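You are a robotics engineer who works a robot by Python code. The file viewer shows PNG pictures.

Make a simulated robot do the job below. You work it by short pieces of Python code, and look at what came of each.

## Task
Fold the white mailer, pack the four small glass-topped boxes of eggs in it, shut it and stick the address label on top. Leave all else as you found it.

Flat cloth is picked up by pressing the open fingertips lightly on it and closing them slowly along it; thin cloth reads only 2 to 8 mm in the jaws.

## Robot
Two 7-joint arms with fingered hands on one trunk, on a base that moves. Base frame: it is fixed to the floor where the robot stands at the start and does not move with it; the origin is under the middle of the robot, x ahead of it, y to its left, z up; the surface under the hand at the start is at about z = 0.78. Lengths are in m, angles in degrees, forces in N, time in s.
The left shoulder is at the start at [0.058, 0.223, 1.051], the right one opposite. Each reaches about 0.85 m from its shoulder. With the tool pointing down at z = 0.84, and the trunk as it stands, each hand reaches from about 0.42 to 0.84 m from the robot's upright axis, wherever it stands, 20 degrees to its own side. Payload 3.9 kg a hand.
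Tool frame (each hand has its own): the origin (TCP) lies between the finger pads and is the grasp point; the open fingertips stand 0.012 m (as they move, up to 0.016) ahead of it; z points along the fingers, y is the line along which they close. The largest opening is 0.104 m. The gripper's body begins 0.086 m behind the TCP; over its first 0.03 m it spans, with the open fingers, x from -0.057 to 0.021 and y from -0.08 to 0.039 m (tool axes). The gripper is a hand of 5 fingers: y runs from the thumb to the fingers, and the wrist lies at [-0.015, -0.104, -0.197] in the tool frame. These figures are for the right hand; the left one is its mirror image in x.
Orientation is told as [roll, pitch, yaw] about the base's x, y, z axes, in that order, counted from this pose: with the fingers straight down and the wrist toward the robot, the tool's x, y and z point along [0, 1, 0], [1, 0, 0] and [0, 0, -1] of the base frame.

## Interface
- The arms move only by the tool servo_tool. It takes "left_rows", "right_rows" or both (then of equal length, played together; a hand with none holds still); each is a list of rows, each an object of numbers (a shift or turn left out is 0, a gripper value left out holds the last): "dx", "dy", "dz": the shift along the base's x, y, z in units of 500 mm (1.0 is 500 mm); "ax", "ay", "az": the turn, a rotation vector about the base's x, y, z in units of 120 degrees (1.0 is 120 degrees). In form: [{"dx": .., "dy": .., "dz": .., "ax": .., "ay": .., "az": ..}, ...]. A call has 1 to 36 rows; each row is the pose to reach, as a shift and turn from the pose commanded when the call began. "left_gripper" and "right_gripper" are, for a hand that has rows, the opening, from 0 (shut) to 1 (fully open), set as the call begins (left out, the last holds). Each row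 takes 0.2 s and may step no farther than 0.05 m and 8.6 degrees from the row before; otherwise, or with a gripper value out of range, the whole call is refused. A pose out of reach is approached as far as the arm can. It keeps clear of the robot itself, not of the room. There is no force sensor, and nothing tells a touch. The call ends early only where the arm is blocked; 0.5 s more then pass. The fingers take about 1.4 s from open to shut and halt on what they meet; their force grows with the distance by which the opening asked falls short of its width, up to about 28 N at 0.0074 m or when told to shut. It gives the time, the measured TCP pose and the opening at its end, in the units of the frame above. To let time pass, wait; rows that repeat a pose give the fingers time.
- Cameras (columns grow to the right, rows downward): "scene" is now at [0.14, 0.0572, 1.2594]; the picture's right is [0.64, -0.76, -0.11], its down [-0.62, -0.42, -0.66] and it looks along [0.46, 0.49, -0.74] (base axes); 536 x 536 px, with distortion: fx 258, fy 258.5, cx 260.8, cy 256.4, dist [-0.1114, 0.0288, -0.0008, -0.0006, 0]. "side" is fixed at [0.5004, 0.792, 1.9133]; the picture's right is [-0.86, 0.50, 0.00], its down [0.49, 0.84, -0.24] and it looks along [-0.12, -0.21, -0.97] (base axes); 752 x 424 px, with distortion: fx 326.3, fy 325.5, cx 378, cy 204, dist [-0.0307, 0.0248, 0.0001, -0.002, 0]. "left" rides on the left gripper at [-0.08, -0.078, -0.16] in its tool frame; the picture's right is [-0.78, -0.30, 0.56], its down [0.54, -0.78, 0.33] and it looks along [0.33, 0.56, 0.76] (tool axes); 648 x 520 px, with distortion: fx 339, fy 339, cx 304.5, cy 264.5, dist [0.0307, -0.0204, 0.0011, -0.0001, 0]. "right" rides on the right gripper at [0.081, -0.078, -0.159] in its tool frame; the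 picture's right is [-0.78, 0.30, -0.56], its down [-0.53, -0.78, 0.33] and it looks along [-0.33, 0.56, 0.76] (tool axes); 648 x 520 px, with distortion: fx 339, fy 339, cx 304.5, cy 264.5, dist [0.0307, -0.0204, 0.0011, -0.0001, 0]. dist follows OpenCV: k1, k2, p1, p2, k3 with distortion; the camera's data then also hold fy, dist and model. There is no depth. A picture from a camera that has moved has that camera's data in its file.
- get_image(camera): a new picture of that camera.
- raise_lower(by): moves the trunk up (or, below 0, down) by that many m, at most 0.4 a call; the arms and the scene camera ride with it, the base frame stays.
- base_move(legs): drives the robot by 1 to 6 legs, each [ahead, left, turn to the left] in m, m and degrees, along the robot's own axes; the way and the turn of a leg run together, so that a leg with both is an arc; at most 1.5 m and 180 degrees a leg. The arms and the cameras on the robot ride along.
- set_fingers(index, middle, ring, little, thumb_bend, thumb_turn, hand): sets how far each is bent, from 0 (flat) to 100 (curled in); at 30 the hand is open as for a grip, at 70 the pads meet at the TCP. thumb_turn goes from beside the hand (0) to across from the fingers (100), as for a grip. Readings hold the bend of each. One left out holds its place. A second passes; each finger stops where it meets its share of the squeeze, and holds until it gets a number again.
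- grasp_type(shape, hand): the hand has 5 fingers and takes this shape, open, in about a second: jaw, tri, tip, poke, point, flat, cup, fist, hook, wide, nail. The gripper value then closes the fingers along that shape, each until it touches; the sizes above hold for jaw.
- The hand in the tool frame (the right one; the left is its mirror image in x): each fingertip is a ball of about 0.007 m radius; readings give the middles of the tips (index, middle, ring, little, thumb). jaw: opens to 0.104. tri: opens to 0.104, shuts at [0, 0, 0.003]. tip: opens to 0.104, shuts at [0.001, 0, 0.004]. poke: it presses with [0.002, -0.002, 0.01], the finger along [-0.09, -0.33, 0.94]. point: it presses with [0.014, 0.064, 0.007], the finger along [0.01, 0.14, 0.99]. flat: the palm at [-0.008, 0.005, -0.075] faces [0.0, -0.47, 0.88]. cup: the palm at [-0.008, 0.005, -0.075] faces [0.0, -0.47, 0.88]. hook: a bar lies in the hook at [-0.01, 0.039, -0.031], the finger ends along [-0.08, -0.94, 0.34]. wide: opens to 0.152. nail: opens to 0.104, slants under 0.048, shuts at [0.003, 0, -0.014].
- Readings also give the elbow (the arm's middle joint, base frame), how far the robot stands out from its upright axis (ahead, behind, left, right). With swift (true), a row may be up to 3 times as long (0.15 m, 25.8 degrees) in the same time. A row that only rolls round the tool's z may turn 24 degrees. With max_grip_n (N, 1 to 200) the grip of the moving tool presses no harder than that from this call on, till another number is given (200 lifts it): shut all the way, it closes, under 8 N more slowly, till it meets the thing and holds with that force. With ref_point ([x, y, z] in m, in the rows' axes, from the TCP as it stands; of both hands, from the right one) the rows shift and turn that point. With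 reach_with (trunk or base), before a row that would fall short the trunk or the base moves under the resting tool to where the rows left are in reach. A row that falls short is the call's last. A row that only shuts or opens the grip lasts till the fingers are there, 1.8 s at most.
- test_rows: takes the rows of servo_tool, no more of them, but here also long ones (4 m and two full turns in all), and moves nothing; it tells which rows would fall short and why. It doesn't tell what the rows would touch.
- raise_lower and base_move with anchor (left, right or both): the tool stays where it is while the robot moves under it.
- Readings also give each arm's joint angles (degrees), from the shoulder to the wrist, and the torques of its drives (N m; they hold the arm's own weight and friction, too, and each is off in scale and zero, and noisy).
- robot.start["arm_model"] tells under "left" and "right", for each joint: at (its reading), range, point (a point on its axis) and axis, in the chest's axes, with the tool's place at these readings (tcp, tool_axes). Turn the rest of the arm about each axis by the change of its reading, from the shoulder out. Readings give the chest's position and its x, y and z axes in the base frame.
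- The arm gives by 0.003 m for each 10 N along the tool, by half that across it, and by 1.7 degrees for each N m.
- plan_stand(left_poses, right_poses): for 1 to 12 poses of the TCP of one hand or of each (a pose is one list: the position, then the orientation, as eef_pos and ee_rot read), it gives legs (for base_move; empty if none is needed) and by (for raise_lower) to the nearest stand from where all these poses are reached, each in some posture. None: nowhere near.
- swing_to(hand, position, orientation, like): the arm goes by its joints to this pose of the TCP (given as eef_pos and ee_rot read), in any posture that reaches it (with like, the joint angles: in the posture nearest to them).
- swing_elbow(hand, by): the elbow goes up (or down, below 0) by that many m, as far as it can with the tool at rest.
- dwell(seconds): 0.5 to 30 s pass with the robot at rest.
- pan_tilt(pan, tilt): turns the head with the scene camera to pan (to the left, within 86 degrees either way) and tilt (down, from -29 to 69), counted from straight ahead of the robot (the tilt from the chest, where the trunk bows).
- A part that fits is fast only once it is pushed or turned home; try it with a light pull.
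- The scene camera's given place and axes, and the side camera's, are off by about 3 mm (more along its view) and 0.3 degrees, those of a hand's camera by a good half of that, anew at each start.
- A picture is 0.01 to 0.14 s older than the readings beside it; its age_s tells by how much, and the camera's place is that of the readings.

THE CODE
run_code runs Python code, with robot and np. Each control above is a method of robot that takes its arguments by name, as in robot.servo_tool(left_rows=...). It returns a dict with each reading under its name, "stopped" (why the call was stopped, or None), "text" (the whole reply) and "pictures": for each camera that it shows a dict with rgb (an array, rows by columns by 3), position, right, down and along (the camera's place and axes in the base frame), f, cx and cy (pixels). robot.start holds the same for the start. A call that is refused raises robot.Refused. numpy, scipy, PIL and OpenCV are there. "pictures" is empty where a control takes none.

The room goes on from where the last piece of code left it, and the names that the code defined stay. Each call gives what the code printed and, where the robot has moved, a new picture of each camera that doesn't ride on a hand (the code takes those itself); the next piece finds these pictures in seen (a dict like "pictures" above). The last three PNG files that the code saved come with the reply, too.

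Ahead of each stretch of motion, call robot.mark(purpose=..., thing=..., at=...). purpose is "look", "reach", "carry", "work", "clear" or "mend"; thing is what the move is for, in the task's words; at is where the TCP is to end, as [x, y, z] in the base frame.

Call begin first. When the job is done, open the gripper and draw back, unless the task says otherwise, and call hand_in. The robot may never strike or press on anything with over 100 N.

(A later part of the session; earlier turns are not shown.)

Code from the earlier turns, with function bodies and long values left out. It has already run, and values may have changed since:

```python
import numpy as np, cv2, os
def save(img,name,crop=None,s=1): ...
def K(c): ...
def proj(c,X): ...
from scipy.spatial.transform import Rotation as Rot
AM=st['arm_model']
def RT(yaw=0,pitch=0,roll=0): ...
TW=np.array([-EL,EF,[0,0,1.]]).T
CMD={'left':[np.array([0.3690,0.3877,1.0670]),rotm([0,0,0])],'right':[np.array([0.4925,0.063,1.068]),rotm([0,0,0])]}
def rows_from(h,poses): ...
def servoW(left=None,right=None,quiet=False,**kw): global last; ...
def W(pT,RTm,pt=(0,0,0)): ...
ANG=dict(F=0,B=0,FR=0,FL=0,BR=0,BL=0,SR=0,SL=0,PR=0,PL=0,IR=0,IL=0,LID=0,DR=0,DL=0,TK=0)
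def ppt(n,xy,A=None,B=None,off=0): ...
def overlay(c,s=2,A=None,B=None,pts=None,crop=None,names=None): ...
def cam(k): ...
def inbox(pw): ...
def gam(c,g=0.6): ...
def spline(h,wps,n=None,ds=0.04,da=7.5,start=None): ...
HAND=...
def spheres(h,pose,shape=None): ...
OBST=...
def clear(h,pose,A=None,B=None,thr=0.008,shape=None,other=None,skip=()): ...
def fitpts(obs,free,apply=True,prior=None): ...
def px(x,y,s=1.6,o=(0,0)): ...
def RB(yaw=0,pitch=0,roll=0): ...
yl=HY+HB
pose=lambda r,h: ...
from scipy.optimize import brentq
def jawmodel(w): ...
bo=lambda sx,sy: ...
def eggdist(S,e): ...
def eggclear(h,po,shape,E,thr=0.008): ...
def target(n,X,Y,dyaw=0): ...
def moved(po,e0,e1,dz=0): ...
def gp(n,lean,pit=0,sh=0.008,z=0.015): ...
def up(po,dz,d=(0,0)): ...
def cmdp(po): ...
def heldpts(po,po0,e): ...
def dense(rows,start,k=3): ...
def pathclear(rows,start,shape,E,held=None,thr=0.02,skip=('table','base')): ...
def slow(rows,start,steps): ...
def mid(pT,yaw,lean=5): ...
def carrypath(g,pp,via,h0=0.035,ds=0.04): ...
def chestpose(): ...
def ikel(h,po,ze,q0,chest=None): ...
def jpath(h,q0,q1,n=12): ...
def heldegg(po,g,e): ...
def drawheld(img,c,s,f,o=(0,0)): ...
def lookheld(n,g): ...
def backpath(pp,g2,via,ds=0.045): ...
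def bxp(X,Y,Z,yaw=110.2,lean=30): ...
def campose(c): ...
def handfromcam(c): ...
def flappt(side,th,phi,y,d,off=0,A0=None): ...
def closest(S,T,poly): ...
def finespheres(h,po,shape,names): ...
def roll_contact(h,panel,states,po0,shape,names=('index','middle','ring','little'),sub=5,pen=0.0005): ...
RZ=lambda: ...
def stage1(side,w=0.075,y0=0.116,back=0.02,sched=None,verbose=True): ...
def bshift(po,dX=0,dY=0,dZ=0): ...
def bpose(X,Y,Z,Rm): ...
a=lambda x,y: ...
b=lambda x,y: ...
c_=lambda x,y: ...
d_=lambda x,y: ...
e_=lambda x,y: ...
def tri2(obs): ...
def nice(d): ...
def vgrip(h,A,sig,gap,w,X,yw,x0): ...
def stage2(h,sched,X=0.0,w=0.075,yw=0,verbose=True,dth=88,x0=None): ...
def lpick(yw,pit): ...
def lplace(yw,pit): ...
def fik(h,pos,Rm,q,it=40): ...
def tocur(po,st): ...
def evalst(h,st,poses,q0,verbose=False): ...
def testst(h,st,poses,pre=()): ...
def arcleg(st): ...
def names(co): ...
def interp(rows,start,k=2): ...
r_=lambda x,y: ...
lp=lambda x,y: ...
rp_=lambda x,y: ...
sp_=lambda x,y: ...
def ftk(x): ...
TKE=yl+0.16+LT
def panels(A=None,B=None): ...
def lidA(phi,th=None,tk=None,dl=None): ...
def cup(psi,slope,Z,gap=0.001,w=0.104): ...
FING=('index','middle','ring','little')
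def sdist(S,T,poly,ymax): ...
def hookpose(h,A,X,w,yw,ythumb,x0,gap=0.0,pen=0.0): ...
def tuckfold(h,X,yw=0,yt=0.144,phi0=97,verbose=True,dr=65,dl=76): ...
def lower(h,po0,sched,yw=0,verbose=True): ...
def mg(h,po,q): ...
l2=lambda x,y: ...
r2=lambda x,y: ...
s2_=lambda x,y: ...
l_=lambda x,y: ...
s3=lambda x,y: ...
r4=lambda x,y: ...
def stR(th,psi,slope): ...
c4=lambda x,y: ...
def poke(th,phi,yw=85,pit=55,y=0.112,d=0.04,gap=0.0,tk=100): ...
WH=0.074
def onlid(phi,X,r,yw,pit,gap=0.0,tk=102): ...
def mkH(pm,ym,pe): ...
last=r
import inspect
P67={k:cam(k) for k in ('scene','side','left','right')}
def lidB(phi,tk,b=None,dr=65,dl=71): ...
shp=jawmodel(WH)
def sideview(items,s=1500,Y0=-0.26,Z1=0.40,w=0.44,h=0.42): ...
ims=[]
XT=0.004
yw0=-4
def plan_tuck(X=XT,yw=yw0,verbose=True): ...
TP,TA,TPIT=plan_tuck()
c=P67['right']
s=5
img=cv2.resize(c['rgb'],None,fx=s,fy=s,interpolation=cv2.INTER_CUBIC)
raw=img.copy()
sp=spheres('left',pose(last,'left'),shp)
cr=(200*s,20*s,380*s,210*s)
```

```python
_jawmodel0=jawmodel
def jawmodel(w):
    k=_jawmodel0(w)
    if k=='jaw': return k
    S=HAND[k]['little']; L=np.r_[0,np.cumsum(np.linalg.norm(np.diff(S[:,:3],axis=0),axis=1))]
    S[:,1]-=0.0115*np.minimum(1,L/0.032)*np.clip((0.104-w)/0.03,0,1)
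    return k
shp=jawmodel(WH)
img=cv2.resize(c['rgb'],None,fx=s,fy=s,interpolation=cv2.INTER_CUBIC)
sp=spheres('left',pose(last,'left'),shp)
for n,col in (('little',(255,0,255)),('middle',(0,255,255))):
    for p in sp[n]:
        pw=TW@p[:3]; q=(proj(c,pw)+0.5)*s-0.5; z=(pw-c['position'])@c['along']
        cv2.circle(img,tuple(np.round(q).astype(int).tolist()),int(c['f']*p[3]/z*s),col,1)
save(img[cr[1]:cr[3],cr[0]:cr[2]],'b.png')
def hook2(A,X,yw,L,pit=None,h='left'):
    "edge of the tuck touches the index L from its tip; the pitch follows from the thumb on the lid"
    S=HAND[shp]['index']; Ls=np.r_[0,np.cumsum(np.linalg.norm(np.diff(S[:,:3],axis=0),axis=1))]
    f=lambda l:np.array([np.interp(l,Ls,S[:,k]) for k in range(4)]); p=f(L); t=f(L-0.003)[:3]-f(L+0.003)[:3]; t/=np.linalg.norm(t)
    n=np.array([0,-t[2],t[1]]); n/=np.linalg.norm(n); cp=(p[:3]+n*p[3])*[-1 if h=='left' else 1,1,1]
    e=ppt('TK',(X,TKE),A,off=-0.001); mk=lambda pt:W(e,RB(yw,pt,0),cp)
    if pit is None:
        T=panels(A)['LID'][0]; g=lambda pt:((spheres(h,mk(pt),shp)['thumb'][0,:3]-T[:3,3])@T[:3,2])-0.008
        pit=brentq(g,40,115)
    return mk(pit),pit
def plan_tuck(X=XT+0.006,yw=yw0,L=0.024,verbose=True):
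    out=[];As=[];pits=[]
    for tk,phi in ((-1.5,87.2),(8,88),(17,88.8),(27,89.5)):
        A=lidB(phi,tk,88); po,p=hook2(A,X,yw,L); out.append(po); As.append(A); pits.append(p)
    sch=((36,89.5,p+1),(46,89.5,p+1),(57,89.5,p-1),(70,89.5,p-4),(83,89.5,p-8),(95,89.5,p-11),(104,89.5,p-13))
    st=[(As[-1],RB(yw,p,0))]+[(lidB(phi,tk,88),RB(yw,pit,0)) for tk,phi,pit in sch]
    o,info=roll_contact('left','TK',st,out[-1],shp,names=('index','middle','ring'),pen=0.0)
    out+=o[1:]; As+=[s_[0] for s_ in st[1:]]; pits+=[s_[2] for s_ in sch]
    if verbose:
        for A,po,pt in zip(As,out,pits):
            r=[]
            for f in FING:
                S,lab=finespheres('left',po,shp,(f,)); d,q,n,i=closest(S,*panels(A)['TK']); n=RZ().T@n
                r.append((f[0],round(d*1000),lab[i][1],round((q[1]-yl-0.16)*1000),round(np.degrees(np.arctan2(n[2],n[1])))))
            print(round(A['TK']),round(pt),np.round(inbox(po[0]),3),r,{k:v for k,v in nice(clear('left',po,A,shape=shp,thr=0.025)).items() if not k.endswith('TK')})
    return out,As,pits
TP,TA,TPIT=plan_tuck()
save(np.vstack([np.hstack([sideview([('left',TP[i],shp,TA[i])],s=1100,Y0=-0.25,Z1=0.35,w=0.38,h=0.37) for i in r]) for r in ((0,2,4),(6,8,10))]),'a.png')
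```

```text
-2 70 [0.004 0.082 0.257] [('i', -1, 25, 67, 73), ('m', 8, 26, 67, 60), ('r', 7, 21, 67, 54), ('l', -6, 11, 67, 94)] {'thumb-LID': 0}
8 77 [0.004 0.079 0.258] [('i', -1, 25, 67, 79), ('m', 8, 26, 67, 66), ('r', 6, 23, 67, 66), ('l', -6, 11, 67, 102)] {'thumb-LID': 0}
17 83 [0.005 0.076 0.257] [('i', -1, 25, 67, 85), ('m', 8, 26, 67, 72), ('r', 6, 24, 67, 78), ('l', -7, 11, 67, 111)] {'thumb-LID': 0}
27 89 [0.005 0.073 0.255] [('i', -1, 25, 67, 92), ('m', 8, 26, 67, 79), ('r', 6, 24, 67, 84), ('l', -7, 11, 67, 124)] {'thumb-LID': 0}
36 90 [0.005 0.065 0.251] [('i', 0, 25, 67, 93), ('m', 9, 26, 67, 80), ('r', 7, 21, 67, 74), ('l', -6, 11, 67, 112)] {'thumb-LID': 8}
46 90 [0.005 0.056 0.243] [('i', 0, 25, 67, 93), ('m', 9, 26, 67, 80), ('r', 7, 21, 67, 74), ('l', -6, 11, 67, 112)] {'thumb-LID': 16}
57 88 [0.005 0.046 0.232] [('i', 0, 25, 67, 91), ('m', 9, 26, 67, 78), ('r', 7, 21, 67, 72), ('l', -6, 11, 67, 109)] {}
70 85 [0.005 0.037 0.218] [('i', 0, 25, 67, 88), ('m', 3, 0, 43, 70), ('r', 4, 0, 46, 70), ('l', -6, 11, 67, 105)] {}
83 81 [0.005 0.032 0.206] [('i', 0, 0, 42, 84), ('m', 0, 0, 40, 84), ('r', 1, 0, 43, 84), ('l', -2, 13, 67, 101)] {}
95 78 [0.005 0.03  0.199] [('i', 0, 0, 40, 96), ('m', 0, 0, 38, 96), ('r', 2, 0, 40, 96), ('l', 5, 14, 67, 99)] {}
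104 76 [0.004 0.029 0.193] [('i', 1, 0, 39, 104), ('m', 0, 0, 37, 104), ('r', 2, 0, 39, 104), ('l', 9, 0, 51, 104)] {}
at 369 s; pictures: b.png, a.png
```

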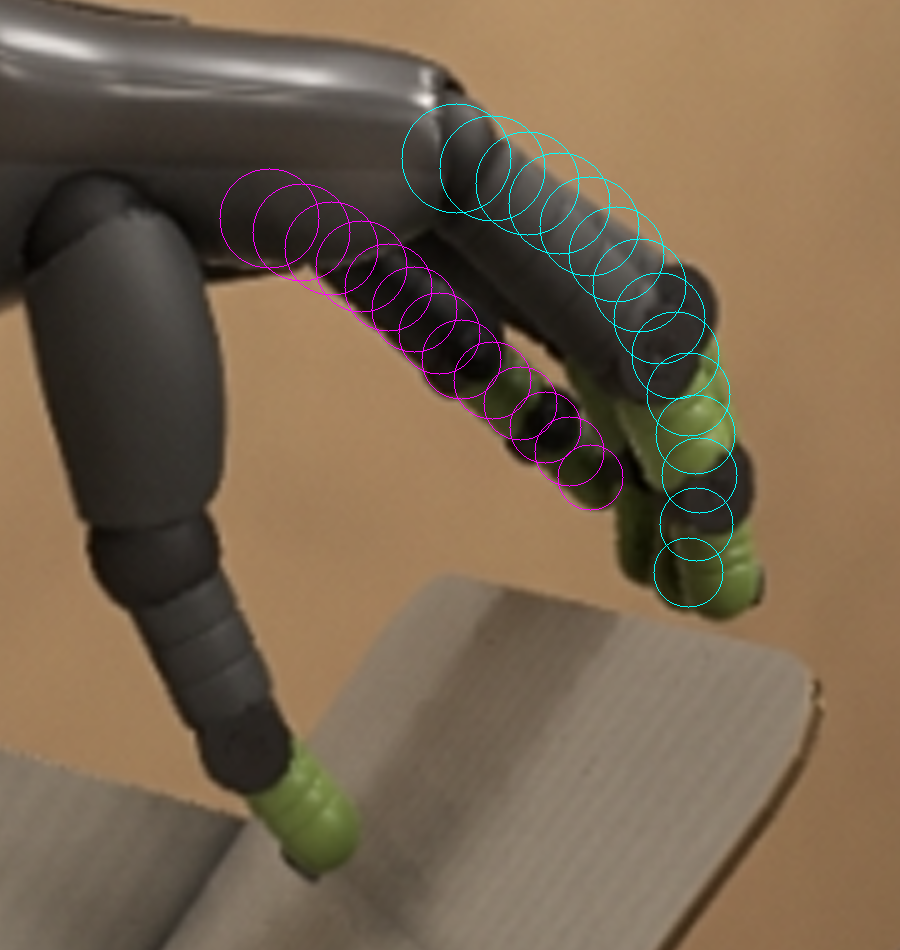

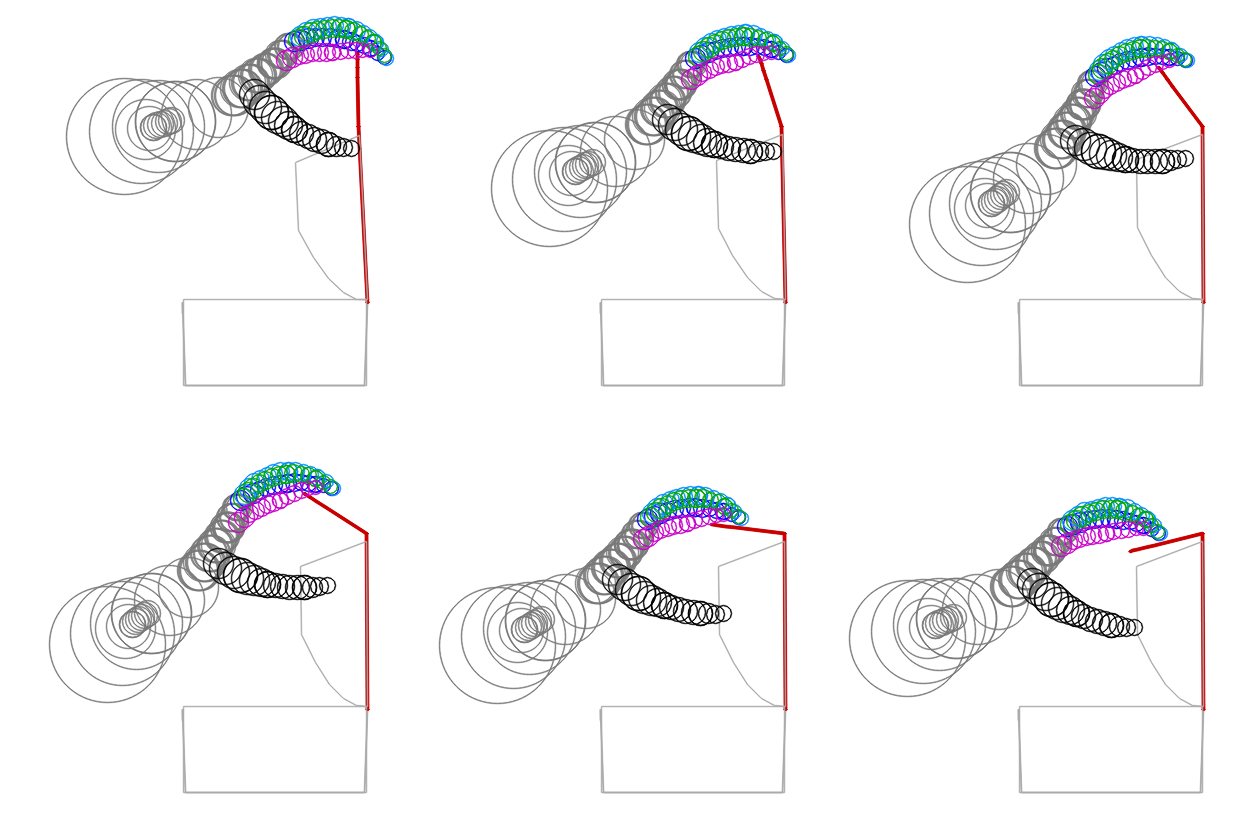

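```python
def RM(yw,pit,rho): return RZ()@Rot.from_euler('y',rho,degrees=True).as_matrix()@RT(yw,pit,0)
def hook2(A,X,yw,L,rho,pit=None,h='left'):
    S=HAND[shp]['index']; Ls=np.r_[0,np.cumsum(np.linalg.norm(np.diff(S[:,:3],axis=0),axis=1))]
    f=lambda l:np.array([np.interp(l,Ls,S[:,k]) for k in range(4)]); p=f(L); t=f(L-0.003)[:3]-f(L+0.003)[:3]; t/=np.linalg.norm(t)
    n=np.array([0,-t[2],t[1]]); n/=np.linalg.norm(n); cp=(p[:3]+n*p[3])*[-1 if h=='left' else 1,1,1]
    e=ppt('TK',(X,TKE),A,off=-0.001); mk=lambda pt:W(e,RM(yw,pt,rho),cp)
    T=panels(A)['LID'][0]; g=lambda pt:((spheres(h,mk(pt),shp)['thumb'][0,:3]-T[:3,3])@T[:3,2])-0.0075
    pit=brentq(g,40,115)
    return mk(pit),pit
def plan_tuck(X=0.018,yw=-3,L=0.025,rho=6,verbose=True):
    out=[];As=[];pits=[]
    for tk,phi in ((-1.5,87.2),(8,88),(17,88.8),(27,89.5)):
        A=lidB(phi,tk,88); po,p=hook2(A,X,yw,L,rho); out.append(po); As.append(A); pits.append(p)
    sch=((36,89.5,p+1,rho),(46,89.5,p+1,rho),(57,89.5,p-1,rho),(70,89.5,p-4,rho),(83,89.5,p-8,rho-1),(95,89.5,p-11,rho-2),(104,89.5,p-13,rho-3))
    st=[(As[-1],RM(yw,p,rho))]+[(lidB(phi,tk,88),RM(yw,pit,r_)) for tk,phi,pit,r_ in sch]
    o,info=roll_contact('left','TK',st,out[-1],shp,names=('index','middle','ring'),pen=0.0)
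    out+=o[1:]; As+=[s_[0] for s_ in st[1:]]; pits+=[s_[2] for s_ in sch]
    if verbose:
        for A,po,pt in zip(As,out,pits):
            r=[]
            for f in FING:
                S,lab=finespheres('left',po,shp,(f,)); d,q,n,i=closest(S,*panels(A)['TK']); n=RZ().T@n
                r.append((f[0],round(d*1000),lab[i][1],round((q[1]-yl-0.16)*1000),round(np.degrees(np.arctan2(n[2],n[1])))))
            print(round(A['TK']),round(pt),np.round(inbox(po[0]),3),r,{k:v for k,v in nice(clear('left',po,A,shape=shp,thr=0.025)).items() if not k.endswith('TK')})
    return out,As,pits
TP,TA,TPIT=plan_tuck()
pen=[0.0015,0.0025,0.003,0.004,0.004,0.004,0.003,0.003,0.003,0.003,0.003]
TPc=[bshift(po,0,0,-p_) for po,p_ in zip(TP,pen)]
pre=bshift(TP[0],0,-0.003,0.008)
rowsA=spline('left',[pre,TPc[0]],ds=0.012,da=5)+spline('left',TPc[1:4],ds=0.008,da=3.5,start=TPc[0])
rowsB=spline('left',TPc[4:],ds=0.009,da=4,start=TPc[3])
print(len(rowsA),len(rowsB))
t=robot.test_rows(left_rows=rows_from('left',rowsA+rowsB)); print(t['text'][:600])
q=np.array(last['left_joint angles']); cp_,cR_=chestpose()
for po in [pre]+TPc:
    q,e,m,el=fik('left',cR_.T@(po[0]-cp_),cR_.T@po[1],q,14); print(np.round(q),round(m),round(e,4))
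print([j['range'] for j in AM['left']['joints']] if 'joints' in AM['left'] else AM['left'])
```

```text
-2 70 [0.007 0.082 0.258] [('i', -1, 25, 67, 66), ('m', 10, 26, 67, 60), ('r', 9, 19, 67, 54), ('l', -1, 11, 67, 91)] {'thumb-LID': -1}
8 77 [0.008 0.079 0.258] [('i', -1, 25, 67, 72), ('m', 10, 26, 67, 66), ('r', 9, 21, 67, 64), ('l', -1, 11, 67, 93)] {'thumb-LID': -1}
17 82 [0.008 0.077 0.257] [('i', -1, 25, 67, 78), ('m', 10, 26, 67, 72), ('r', 9, 21, 67, 69), ('l', -2, 13, 67, 108)] {'thumb-LID': 0}
27 89 [0.008 0.074 0.255] [('i', -1, 25, 67, 85), ('m', 10, 26, 67, 77), ('r', 9, 21, 67, 74), ('l', -2, 13, 67, 110)] {'thumb-LID': 0}
36 90 [0.009 0.065 0.251] [('i', 0, 25, 67, 86), ('m', 11, 26, 67, 79), ('r', 10, 21, 67, 75), ('l', -1, 13, 67, 107)] {'thumb-LID': 7}
46 90 [0.009 0.057 0.244] [('i', 0, 25, 67, 86), ('m', 11, 26, 67, 79), ('r', 10, 21, 67, 75), ('l', -1, 13, 67, 107)] {'thumb-LID': 16}
57 88 [0.008 0.047 0.233] [('i', 0, 25, 67, 84), ('m', 11, 26, 67, 77), ('r', 10, 21, 67, 74), ('l', -1, 13, 67, 107)] {}
70 85 [0.008 0.038 0.219] [('i', 0, 25, 67, 81), ('m', 5, 0, 43, 70), ('r', 7, 0, 46, 70), ('l', -1, 13, 67, 105)] {}
83 81 [0.009 0.033 0.207] [('i', 0, 0, 41, 84), ('m', 2, 0, 40, 84), ('r', 4, 0, 43, 84), ('l', 3, 14, 67, 104)] {}
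95 78 [0.009 0.03  0.199] [('i', 0, 0, 39, 96), ('m', 1, 0, 37, 96), ('r', 4, 0, 40, 96), ('l', 9, 16, 67, 102)] {}
104 76 [0.01  0.03  0.193] [('i', 0, 0, 38, 104), ('m', 0, 0, 36, 104), ('r', 4, 0, 38, 104), ('l', 11, 0, 50, 104)] {}
9 9
every row is in reach
left fingertips at the last pose, as now bent (base frame): [[0.344, 0.588, 1.013], [0.335, 0.603, 1.014], [0.324, 0.615, 1.017], [0.304, 0.621, 1.022], [0.319, 0.586, 0.927]]
[ 55.  23. -67. 100. 134.  51. -96.] 30 0.0
[ 51.  21. -62.  98. 131.  48. -98.] 33 0.0
[ 45.  19. -56.  96. 115.  42. -91.] 42 0.0
[ 40.  16. -52.  92.  98.  38. -80.] 39 0.0
[ 38.  15. -51.  87.  80.  40. -65.] 38 0.0
[ 36.  14. -50.  88.  76.  39. -62.] 37 0.0
[ 33.  14. -48.  89.  72.  38. -61.] 37 0.0
[ 29.  13. -45.  92.  72.  35. -64.] 36 0.0
[ 25.  12. -42.  94.  74.  32. -68.] 35 0.0
[ 22.   9. -38.  97.  78.  27. -75.] 32 0.0
[ 20.   8. -36.  98.  84.  25. -81.] 31 0.0
[ 19.   7. -36.  99.  89.  25. -85.] 30 0.0
{'at': [22.4, 68.58, 29.38, 131.74, 77.43, -105.45, 30.24], 'range': [[-66.0, 170.0], [-23.0, 147.0], [-147.0, 147.0], [2.0, 144.0], [-164.0, 164.0], [-115.0, 115.0], [-172.0, 172.0]], 'point': [[0.0385, 0.1513, 0.0008], [0.0384, 0.2208, 0.0009], [0.0521, 0.3124, -0.0321], [0.0967, 0.5296, -0.0939], [0.1437, 0.4987, -0.0127], [0.2214, 0.3984, 0.1492], [0.2614, 0.3985, 0.1115]], 'axis': [[0.0004, -1.0, -0.0021], [0.924, -0.0005, 0.3823], [-0.1393, -0.9317, 0.3355], [0.7636, -0.3167, -0.5627], [-0.3777, 0.4877, -0.7871], [-0.345, -0.863, -0.3691], [-0.7276, -0.0026, 0.686]], 'slides': [False, False, False, False, False, False, False], 'tcp': [0.3575, 0.384, -0.0277], 'tool_axes': [[-0.0006, 1.0, 0.0032], [0.9858, 0.0, 0.1682], [0.1682, 0.0032, -0.9857]]}
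at 369 s; pictures: scene, side
```

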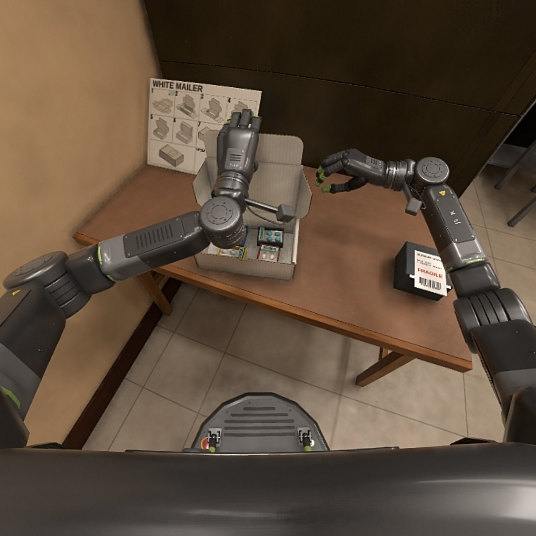

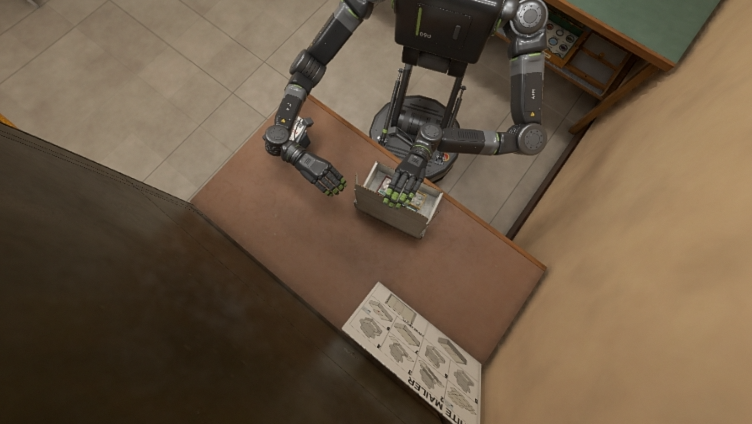

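```python
robot.mark(purpose='work',thing='tuck flap of the white mailer',at=[float(x) for x in TPc[3][0]])
tq0=np.array(last['left_joint torques'])
r=servoW(left=rowsA)
P68={k:cam(k) for k in ('scene','side','left','right')}
print(r['left_fingertips'],np.array(r['left_joint torques'])-tq0)
save(overlay(P68['right'],1.6,TA[3],names=('LID','TK','DR','DL','F','SR')),'a.png'); save(overlay(P68['scene'],4,TA[3],crop=(150,100,350,300),names=('LID','TK','DR','DL','F','SR')),'b.png'); save(P68['left'],'c.png',s=1.6)
```

```text
left err [ 0.1077 -0.5683  4.852 ] rot [-0.1677 -0.1098 -0.1958] w 0.073 q [56.9, 22.9, -79.4, 88.2, 101.3, 60.5, -65.3]
Traceback (most recent call last):
  File "code202", line 4, in <module>
    P68={k:cam(k) for k in ('scene','side','left','right')}
           ~~~^^^
  File "code15", line 3, in cam
    def cam(k): return adj(robot.get_image(camera=k)['pictures'][k],MO[k])
                       ~~~^^^^^^^^^^^^^^^^^^^^^^^^^^^^^^^^^^^^^^^^^^^^^^^^
  File "code14", line 5, in adj
    M=RM(c); U,_,Vt=np.linalg.svd(M); M=U@Vt
TypeError: RM() missing 2 required positional arguments: 'pit' and 'rho'
at 372 s; pictures: scene, side
```

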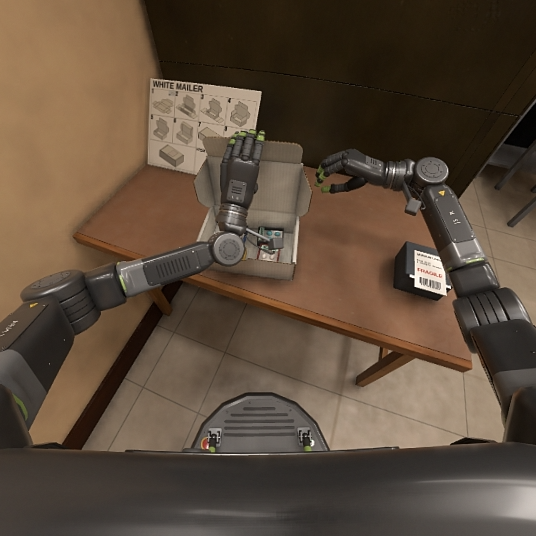

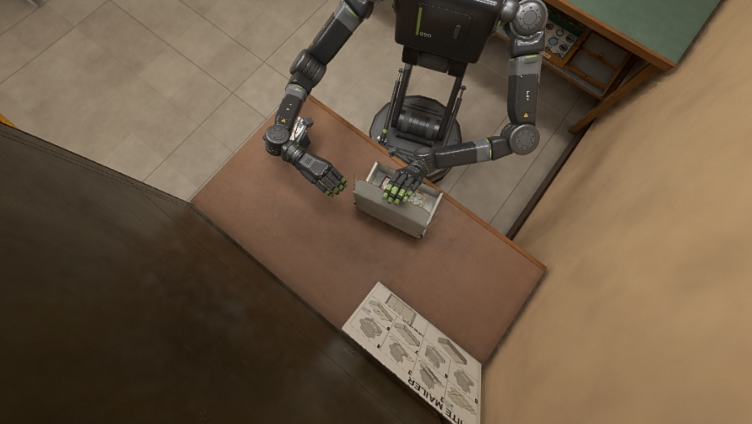

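```python
RR=RM
def RM(c): return np.array([c['right'],c['down'],c['along']],float)
P68={k:cam(k) for k in ('scene','side','left','right')}
print(r['left_fingertips'],np.array(r['left_joint torques'])-tq0)
NM=('LID','TK','DR','DL','F','SR')
save(overlay(P68['right'],1.6,TA[3],names=NM),'a.png'); save(overlay(P68['scene'],4,TA[3],crop=(150,100,350,300),names=NM),'b.png'); save(P68['left'],'c.png',s=1.6)
```

```text
[[-0.0066, 0.0487, 0.0036], [0.011, 0.0419, 0.0041], [0.0269, 0.0402, 0.0001], [0.0431, 0.0438, -0.0128], [-0.0007, -0.0392, 0.0038]] [-3.37 -0.37 -3.59 -1.98  1.35 -0.42 -0.05]
at 372 s; pictures: a.png, b.png, c.png
```

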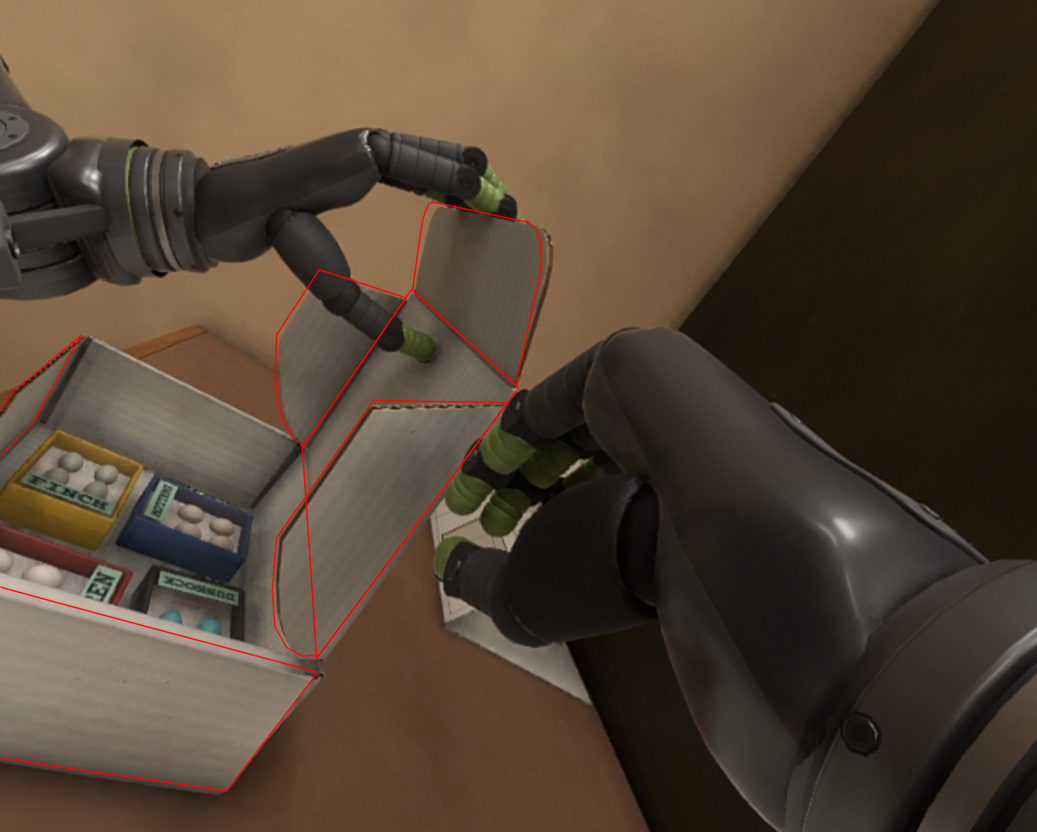

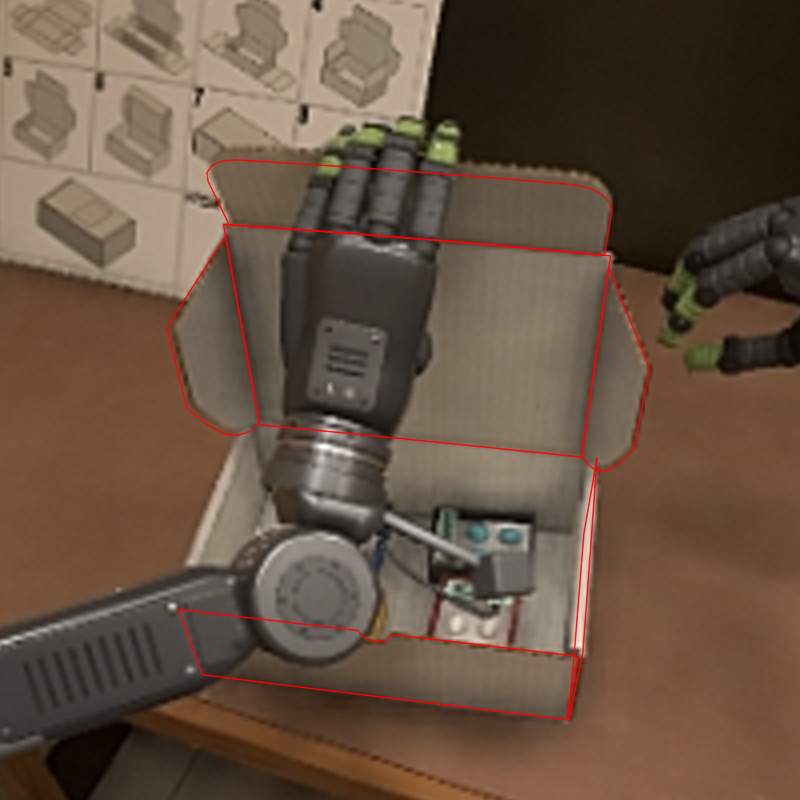

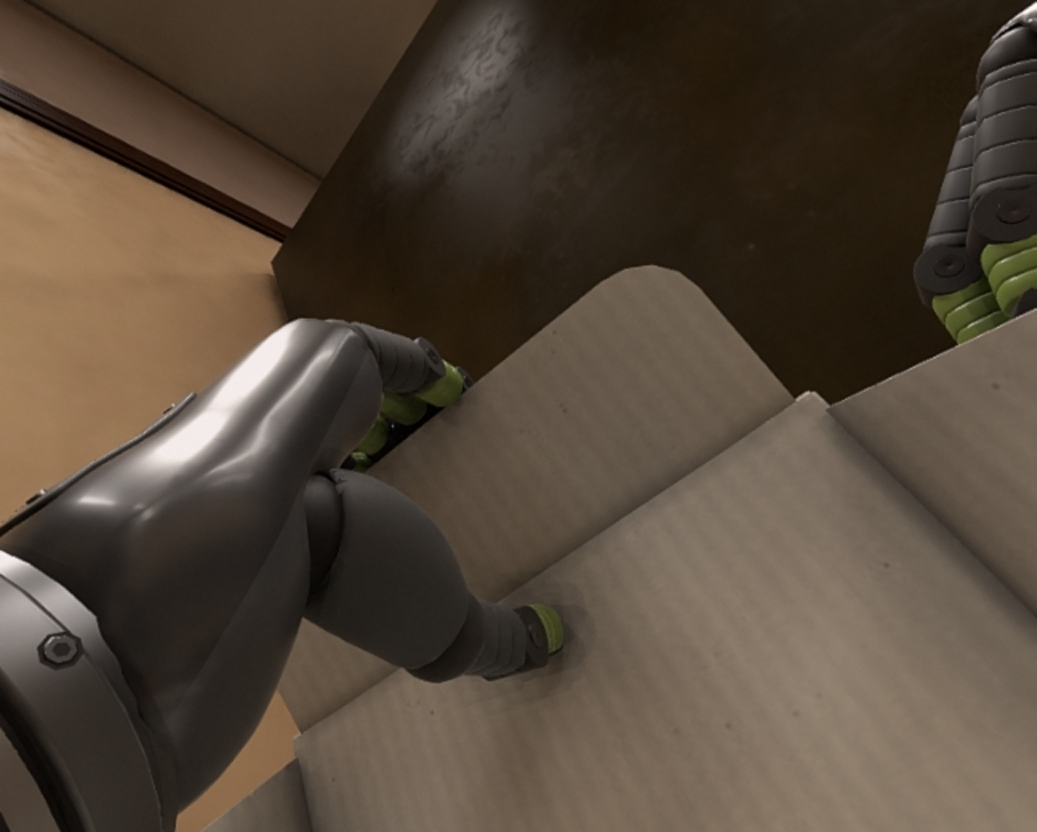

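```python
pen=[0,0,0,0,0.008,0.008,0.007,0.006,0.005,0.005,0.005]
TPc=[bshift(po,0,0.004,-p_) for po,p_ in zip(TP,pen)]
rows=spline('left',TPc[4:8],ds=0.008,da=4)
robot.mark(purpose='work',thing='tuck flap of the white mailer',at=[float(x) for x in TPc[7][0]])
r=servoW(left=rows)
P69={k:cam(k) for k in ('scene','side','left','right')}
print(len(rows),r['left_fingertips'])
save(overlay(P69['right'],1.6,TA[7],names=NM),'a.png'); save(overlay(P69['scene'],4,TA[7],crop=(150,100,350,300),names=NM),'b.png'); save(P69['left'],'c.png',s=1.6)
```

```text
left err [ 0.8639 -0.3785  1.2582] rot [ 0.336  -0.2391 -0.4177] w 0.0746 q [52.6, 25.3, -81.3, 93.0, 101.8, 63.1, -67.8]
7 [[-0.0055, 0.0444, 0.0038], [0.0113, 0.0442, 0.0043], [0.0262, 0.0435, 0.0002], [0.0408, 0.0457, -0.0136], [-0.0001, -0.0447, 0.0027]]
at 374 s; pictures: scene, side, a.png, b.png, c.png
```

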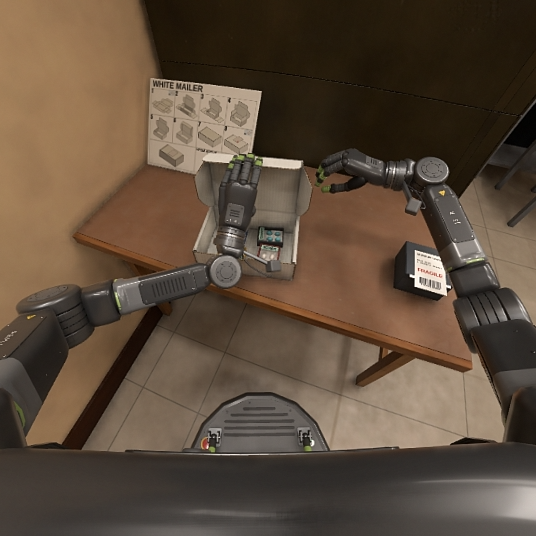

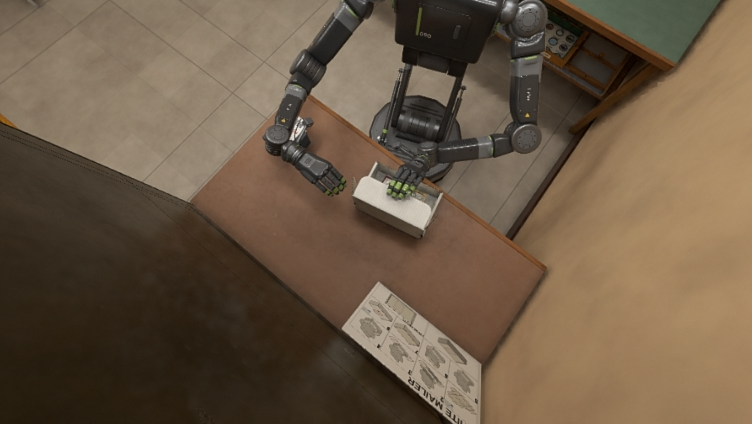

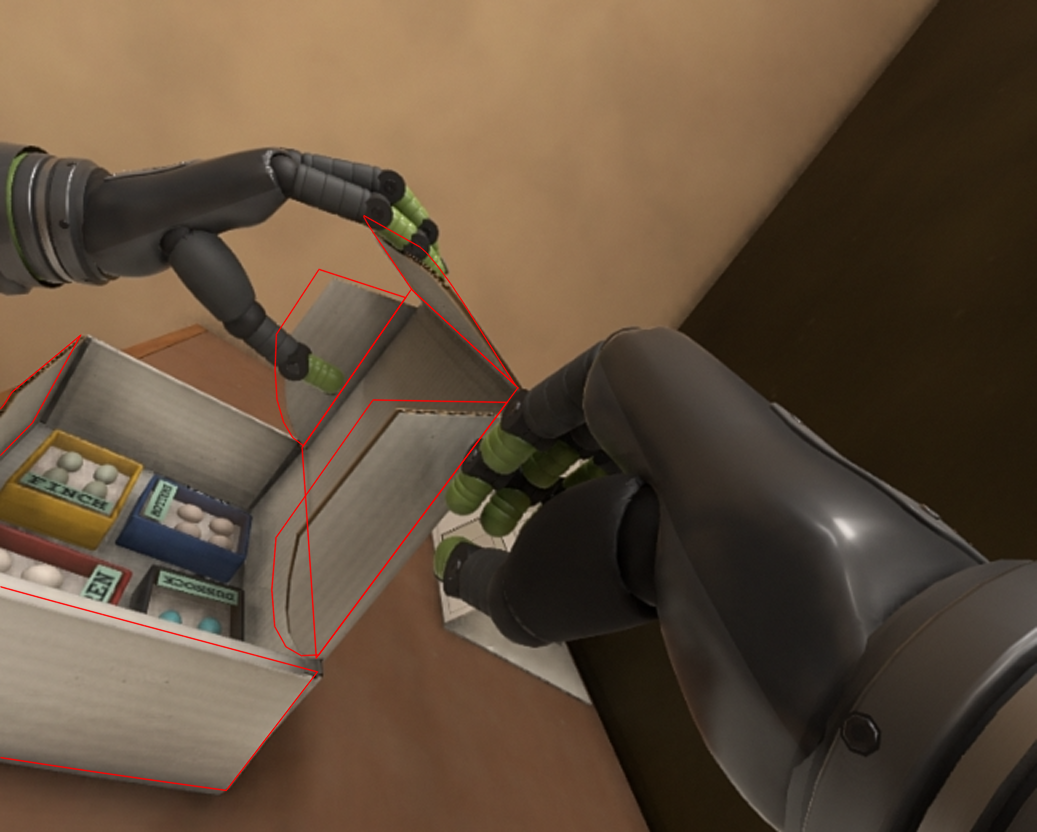

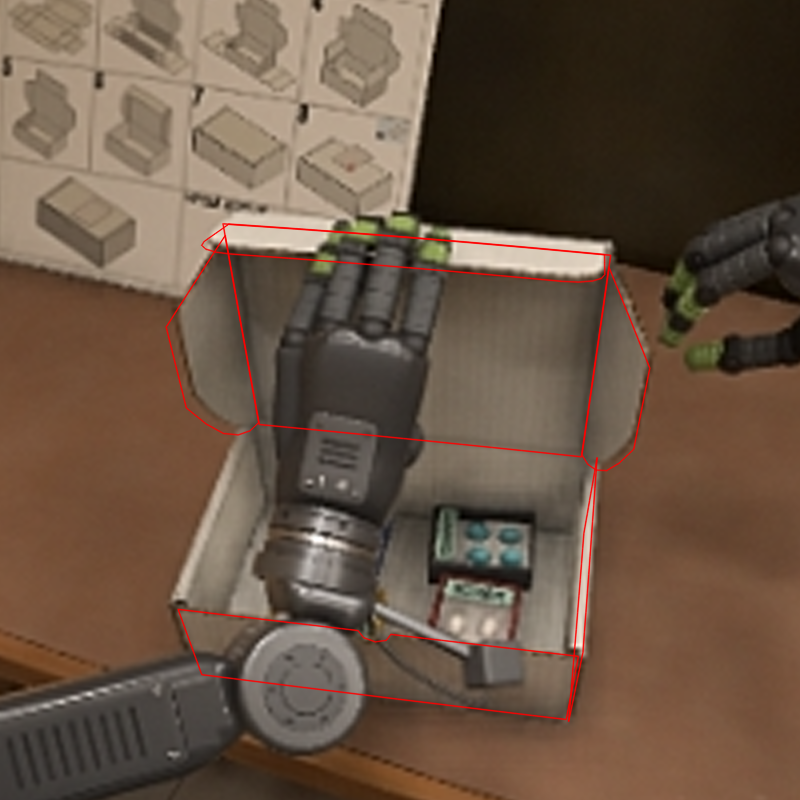

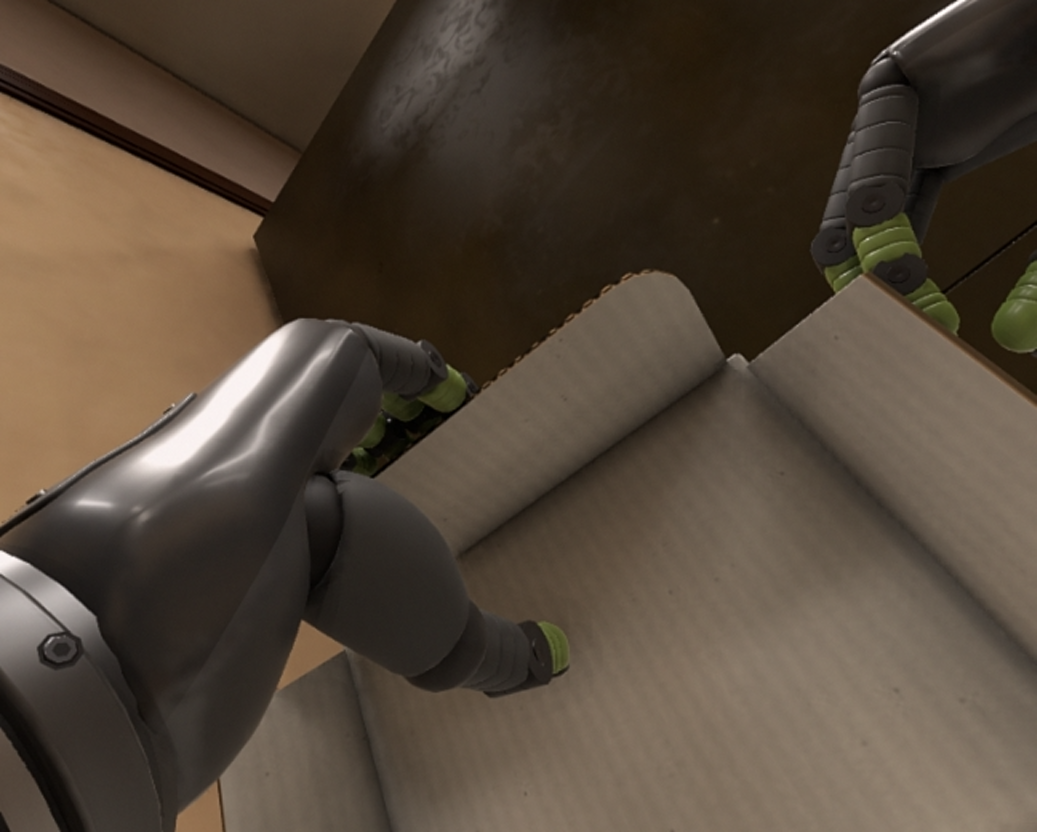

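```python
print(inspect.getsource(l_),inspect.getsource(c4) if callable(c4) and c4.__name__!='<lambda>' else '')
save(gam(P69['right']['rgb'],0.8) if False else P69['right'],'a.png',crop=(160,110,360,430),s=4)
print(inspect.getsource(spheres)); print(OBST); print(HAND['jaw'].keys())
```

```text
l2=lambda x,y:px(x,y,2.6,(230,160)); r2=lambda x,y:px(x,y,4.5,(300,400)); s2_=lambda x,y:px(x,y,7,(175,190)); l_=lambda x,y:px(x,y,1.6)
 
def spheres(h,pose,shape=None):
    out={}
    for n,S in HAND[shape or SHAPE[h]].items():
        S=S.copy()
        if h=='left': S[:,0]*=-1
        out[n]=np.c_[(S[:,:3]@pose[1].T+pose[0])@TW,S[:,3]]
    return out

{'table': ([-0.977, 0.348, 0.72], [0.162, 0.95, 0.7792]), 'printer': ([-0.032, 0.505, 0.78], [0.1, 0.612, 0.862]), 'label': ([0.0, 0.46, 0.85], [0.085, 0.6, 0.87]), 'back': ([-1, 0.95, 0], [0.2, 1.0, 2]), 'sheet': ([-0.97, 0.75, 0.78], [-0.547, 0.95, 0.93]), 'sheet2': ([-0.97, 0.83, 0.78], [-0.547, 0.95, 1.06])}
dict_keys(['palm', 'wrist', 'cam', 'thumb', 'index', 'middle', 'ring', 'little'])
at 374 s; pictures: a.png
```

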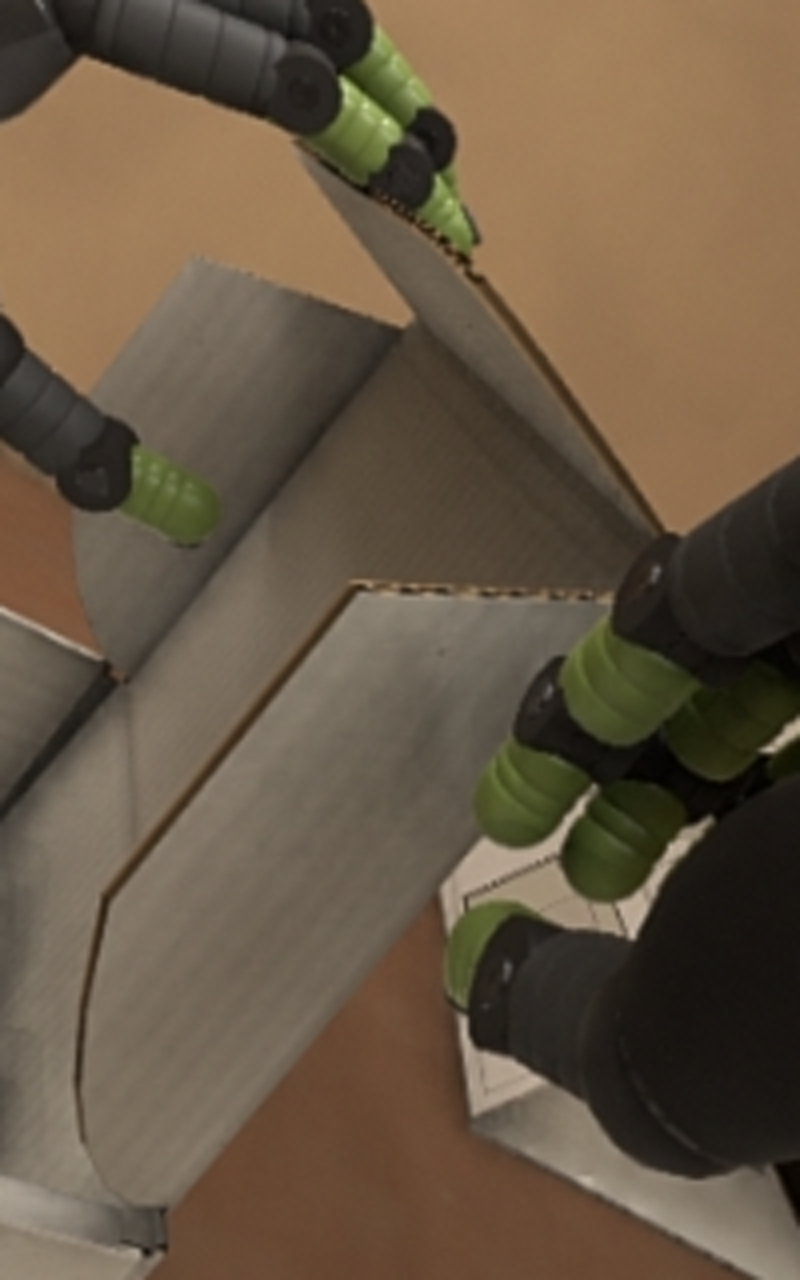

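```python
cr_,cl_,cs_=P69['right'],P69['left'],P69['scene']; r4=lambda x,y:px(x,y,4,(160,110))
ANG['TK']=78; ANG['LID']=-2
obs=[(cr_,r4(355,584),'DR',(0.18,yl+0.130)),(cr_,r4(103,897),'DR',(0.18,yl+0.068)),(cr_,r4(197,260),'DL',(-0.18,yl+0.130)),(cr_,r4(402,326),'DL',(-0.1142,yl+0.152)),
     (cl_,l_(866,276),'DR',(0.18,yl+0.130)),(cl_,l_(750,362),'DR',(0.1142,yl+0.152)),(cl_,l_(540,341),'TK',(-0.09,TKE),(0.09,TKE)),(cl_,l_(600,290),'TK',(-0.09,TKE),(0.09,TKE)),
     (cr_,r4(400,208),'TK',(-0.09,TKE),(0.09,TKE)),(cr_,r4(125,682),'LID',(-0.1142,yl))]
fitpts(obs,['B','LID','TK','DR','DL'],prior=[3,20,20,10,10])
print('phi',180-ANG['B']-ANG['LID'])
def corner(A,w,Xi,s,d,psi,h='left',gt=0.0,gi=0.0,fl=None):
    "index tip on the tuck at (Xi,s), thumb tip on the dust flap d from its root; psi: heading of the tool z"
    sh=jawmodel(w); m=[-1 if h=='left' else 1,1,1]; a=HAND[sh]['index'][0,:3]*m; b=HAND[sh]['thumb'][0,:3]*m; D=np.linalg.norm(a-b)
    sg=-1 if h=='left' else 1; fl='DL' if h=='left' else 'DR'
    pi_=ppt('TK',(Xi,yl+0.16+s),A,off=-0.009-gi); f=lambda y:np.linalg.norm(ppt(fl,(sg*(0.1142+d),yl+y),A,off=-0.0095-gt)-pi_)-D
    y=brentq(f,0.0,0.15); pt=ppt(fl,(sg*(0.1142+d),yl+y),A,off=-0.0095-gt); e=(pi_-pt)/D; et=(a-b)/D
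    R0_=Rot.align_vectors([e],[et])[0]
    def mk(t): return (Rot.from_rotvec(e*t)*R0_).as_matrix()
    def hd(t): z=RZ().T@mk(t)[:,2]; return np.degrees(np.arctan2(-z[0],z[1]))
    ts=np.linspace(-np.pi,np.pi,721); t=ts[np.argmin([abs(hd(t)-psi) for t in ts])]
    return W(pi_,mk(t),a),y
def ikq(h,po,q): 
    cp_,cR_=chestpose(); return fik(h,cR_.T@(po[0]-cp_),cR_.T@po[1],np.array(q,float),30)
q0=np.array(last['left_joint angles'])
for w in (0.074,):
  for Xi in (-0.06,-0.075,-0.09):
    for psi in (-20,-35,-50):
        o=[];q=q0
        for phi in (90,64):
            A=lidB(phi,95,dr=92,dl=92); po,y=corner(A,w,Xi,0.05,0.054,psi); q,e,m,el=ikq('left',po,q); z=RZ().T@TW.T@po[1][:,2]
            wr=inbox(po[0]+po[1]@np.array([0.015,-0.104,-0.197]))
            o.append((round(y*1000),round(np.degrees(np.arcsin(z[2]))),np.round(wr,2).tolist(),round(m),np.round(q[4:]).tolist(),{k:v for k,v in nice(clear('left',po,A,shape=jawmodel(w),thr=0.006)).items() if k not in('index-TK','thumb-DL')}))
        print(w,Xi,psi,'\n   ',o[0],'\n   ',o[1])
```

```text
{'B': 84.3609, 'LID': 4.0353, 'TK': 75.2761, 'DR': 66.8914, 'DL': 59.9962} res [-0.7 -1.5 -0.8  2.4  0.7 -2.2 -0.6 -0.6 -0.8 -1.5 -0.   2.6 -0.2 -1.8  1.8  1.2  1.3]
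phi 91.60386301202742
0.074 -0.06 -20 
    (101, -20, [-0.24, -0.14, 0.21], 48, [53.0, 21.0, -16.0], {}) 
    (101, 3, [-0.24, -0.18, 0.1], 54, [33.0, 47.0, -27.0], {})
0.074 -0.06 -35 
    (101, -30, [-0.27, -0.1, 0.24], 57, [23.0, 29.0, 30.0], {'middle-TK': 6}) 
    (101, -14, [-0.28, -0.15, 0.16], 56, [14.0, 44.0, 9.0], {'middle-TK': 4})
0.074 -0.06 -50 
    (101, -37, [-0.29, -0.06, 0.26], 55, [6.0, 43.0, 57.0], {'middle-TK': 3}) 
    (101, -27, [-0.3, -0.1, 0.2], 61, [-4.0, 54.0, 40.0], {'middle-TK': 0, 'ring-TK': 5})
0.074 -0.075 -20 
    (89, -14, [-0.23, -0.15, 0.17], 51, [61.0, 32.0, -22.0], {'middle-TK': 6}) 
    (89, 11, [-0.23, -0.17, 0.05], 54, [35.0, 61.0, -24.0], {})
0.074 -0.075 -35 
    (89, -21, [-0.27, -0.12, 0.19], 59, [37.0, 35.0, 16.0], {'middle-TK': 4}) 
    (89, -1, [-0.27, -0.14, 0.1], 56, [22.0, 59.0, 1.0], {'middle-TK': 4})
0.074 -0.075 -50 
    (89, -26, [-0.3, -0.08, 0.2], 61, [20.0, 47.0, 44.0], {'middle-TK': 2}) 
    (89, -13, [-0.31, -0.1, 0.14], 51, [8.0, 64.0, 27.0], {'middle-TK': 1, 'ring-TK': 5})
0.074 -0.09 -20 
    (82, -9, [-0.22, -0.15, 0.14], 53, [65.0, 40.0, -22.0], {'middle-TK': 4}) 
    (82, 16, [-0.22, -0.16, 0.02], 45, [34.0, 70.0, -17.0], {'middle-TK': 4})
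0.074 -0.09 -35 
    (82, -14, [-0.26, -0.12, 0.15], 61, [46.0, 42.0, 11.0], {'middle-TK': 2}) 
    (82, 7, [-0.26, -0.14, 0.05], 45, [25.0, 70.0, 3.0], {'middle-TK': 2})
0.074 -0.09 -50 
    (82, -17, [-0.3, -0.08, 0.16], 63, [29.0, 52.0, 39.0], {'middle-TK': 1, 'ring-TK': 4}) 
    (82, -2, [-0.3, -0.1, 0.09], 40, [13.0, 75.0, 24.0], {'middle-TK': 0, 'ring-TK': 3})
at 374 s; pictures: none, as the robot has not moved
```

```python
save(cs_,'a.png',crop=(185,140,325,290),s=8); save(P69['side'],'b.png',crop=(340,150,460,250),s=9)
```

```text
at 374 s; pictures: a.png, b.png
```

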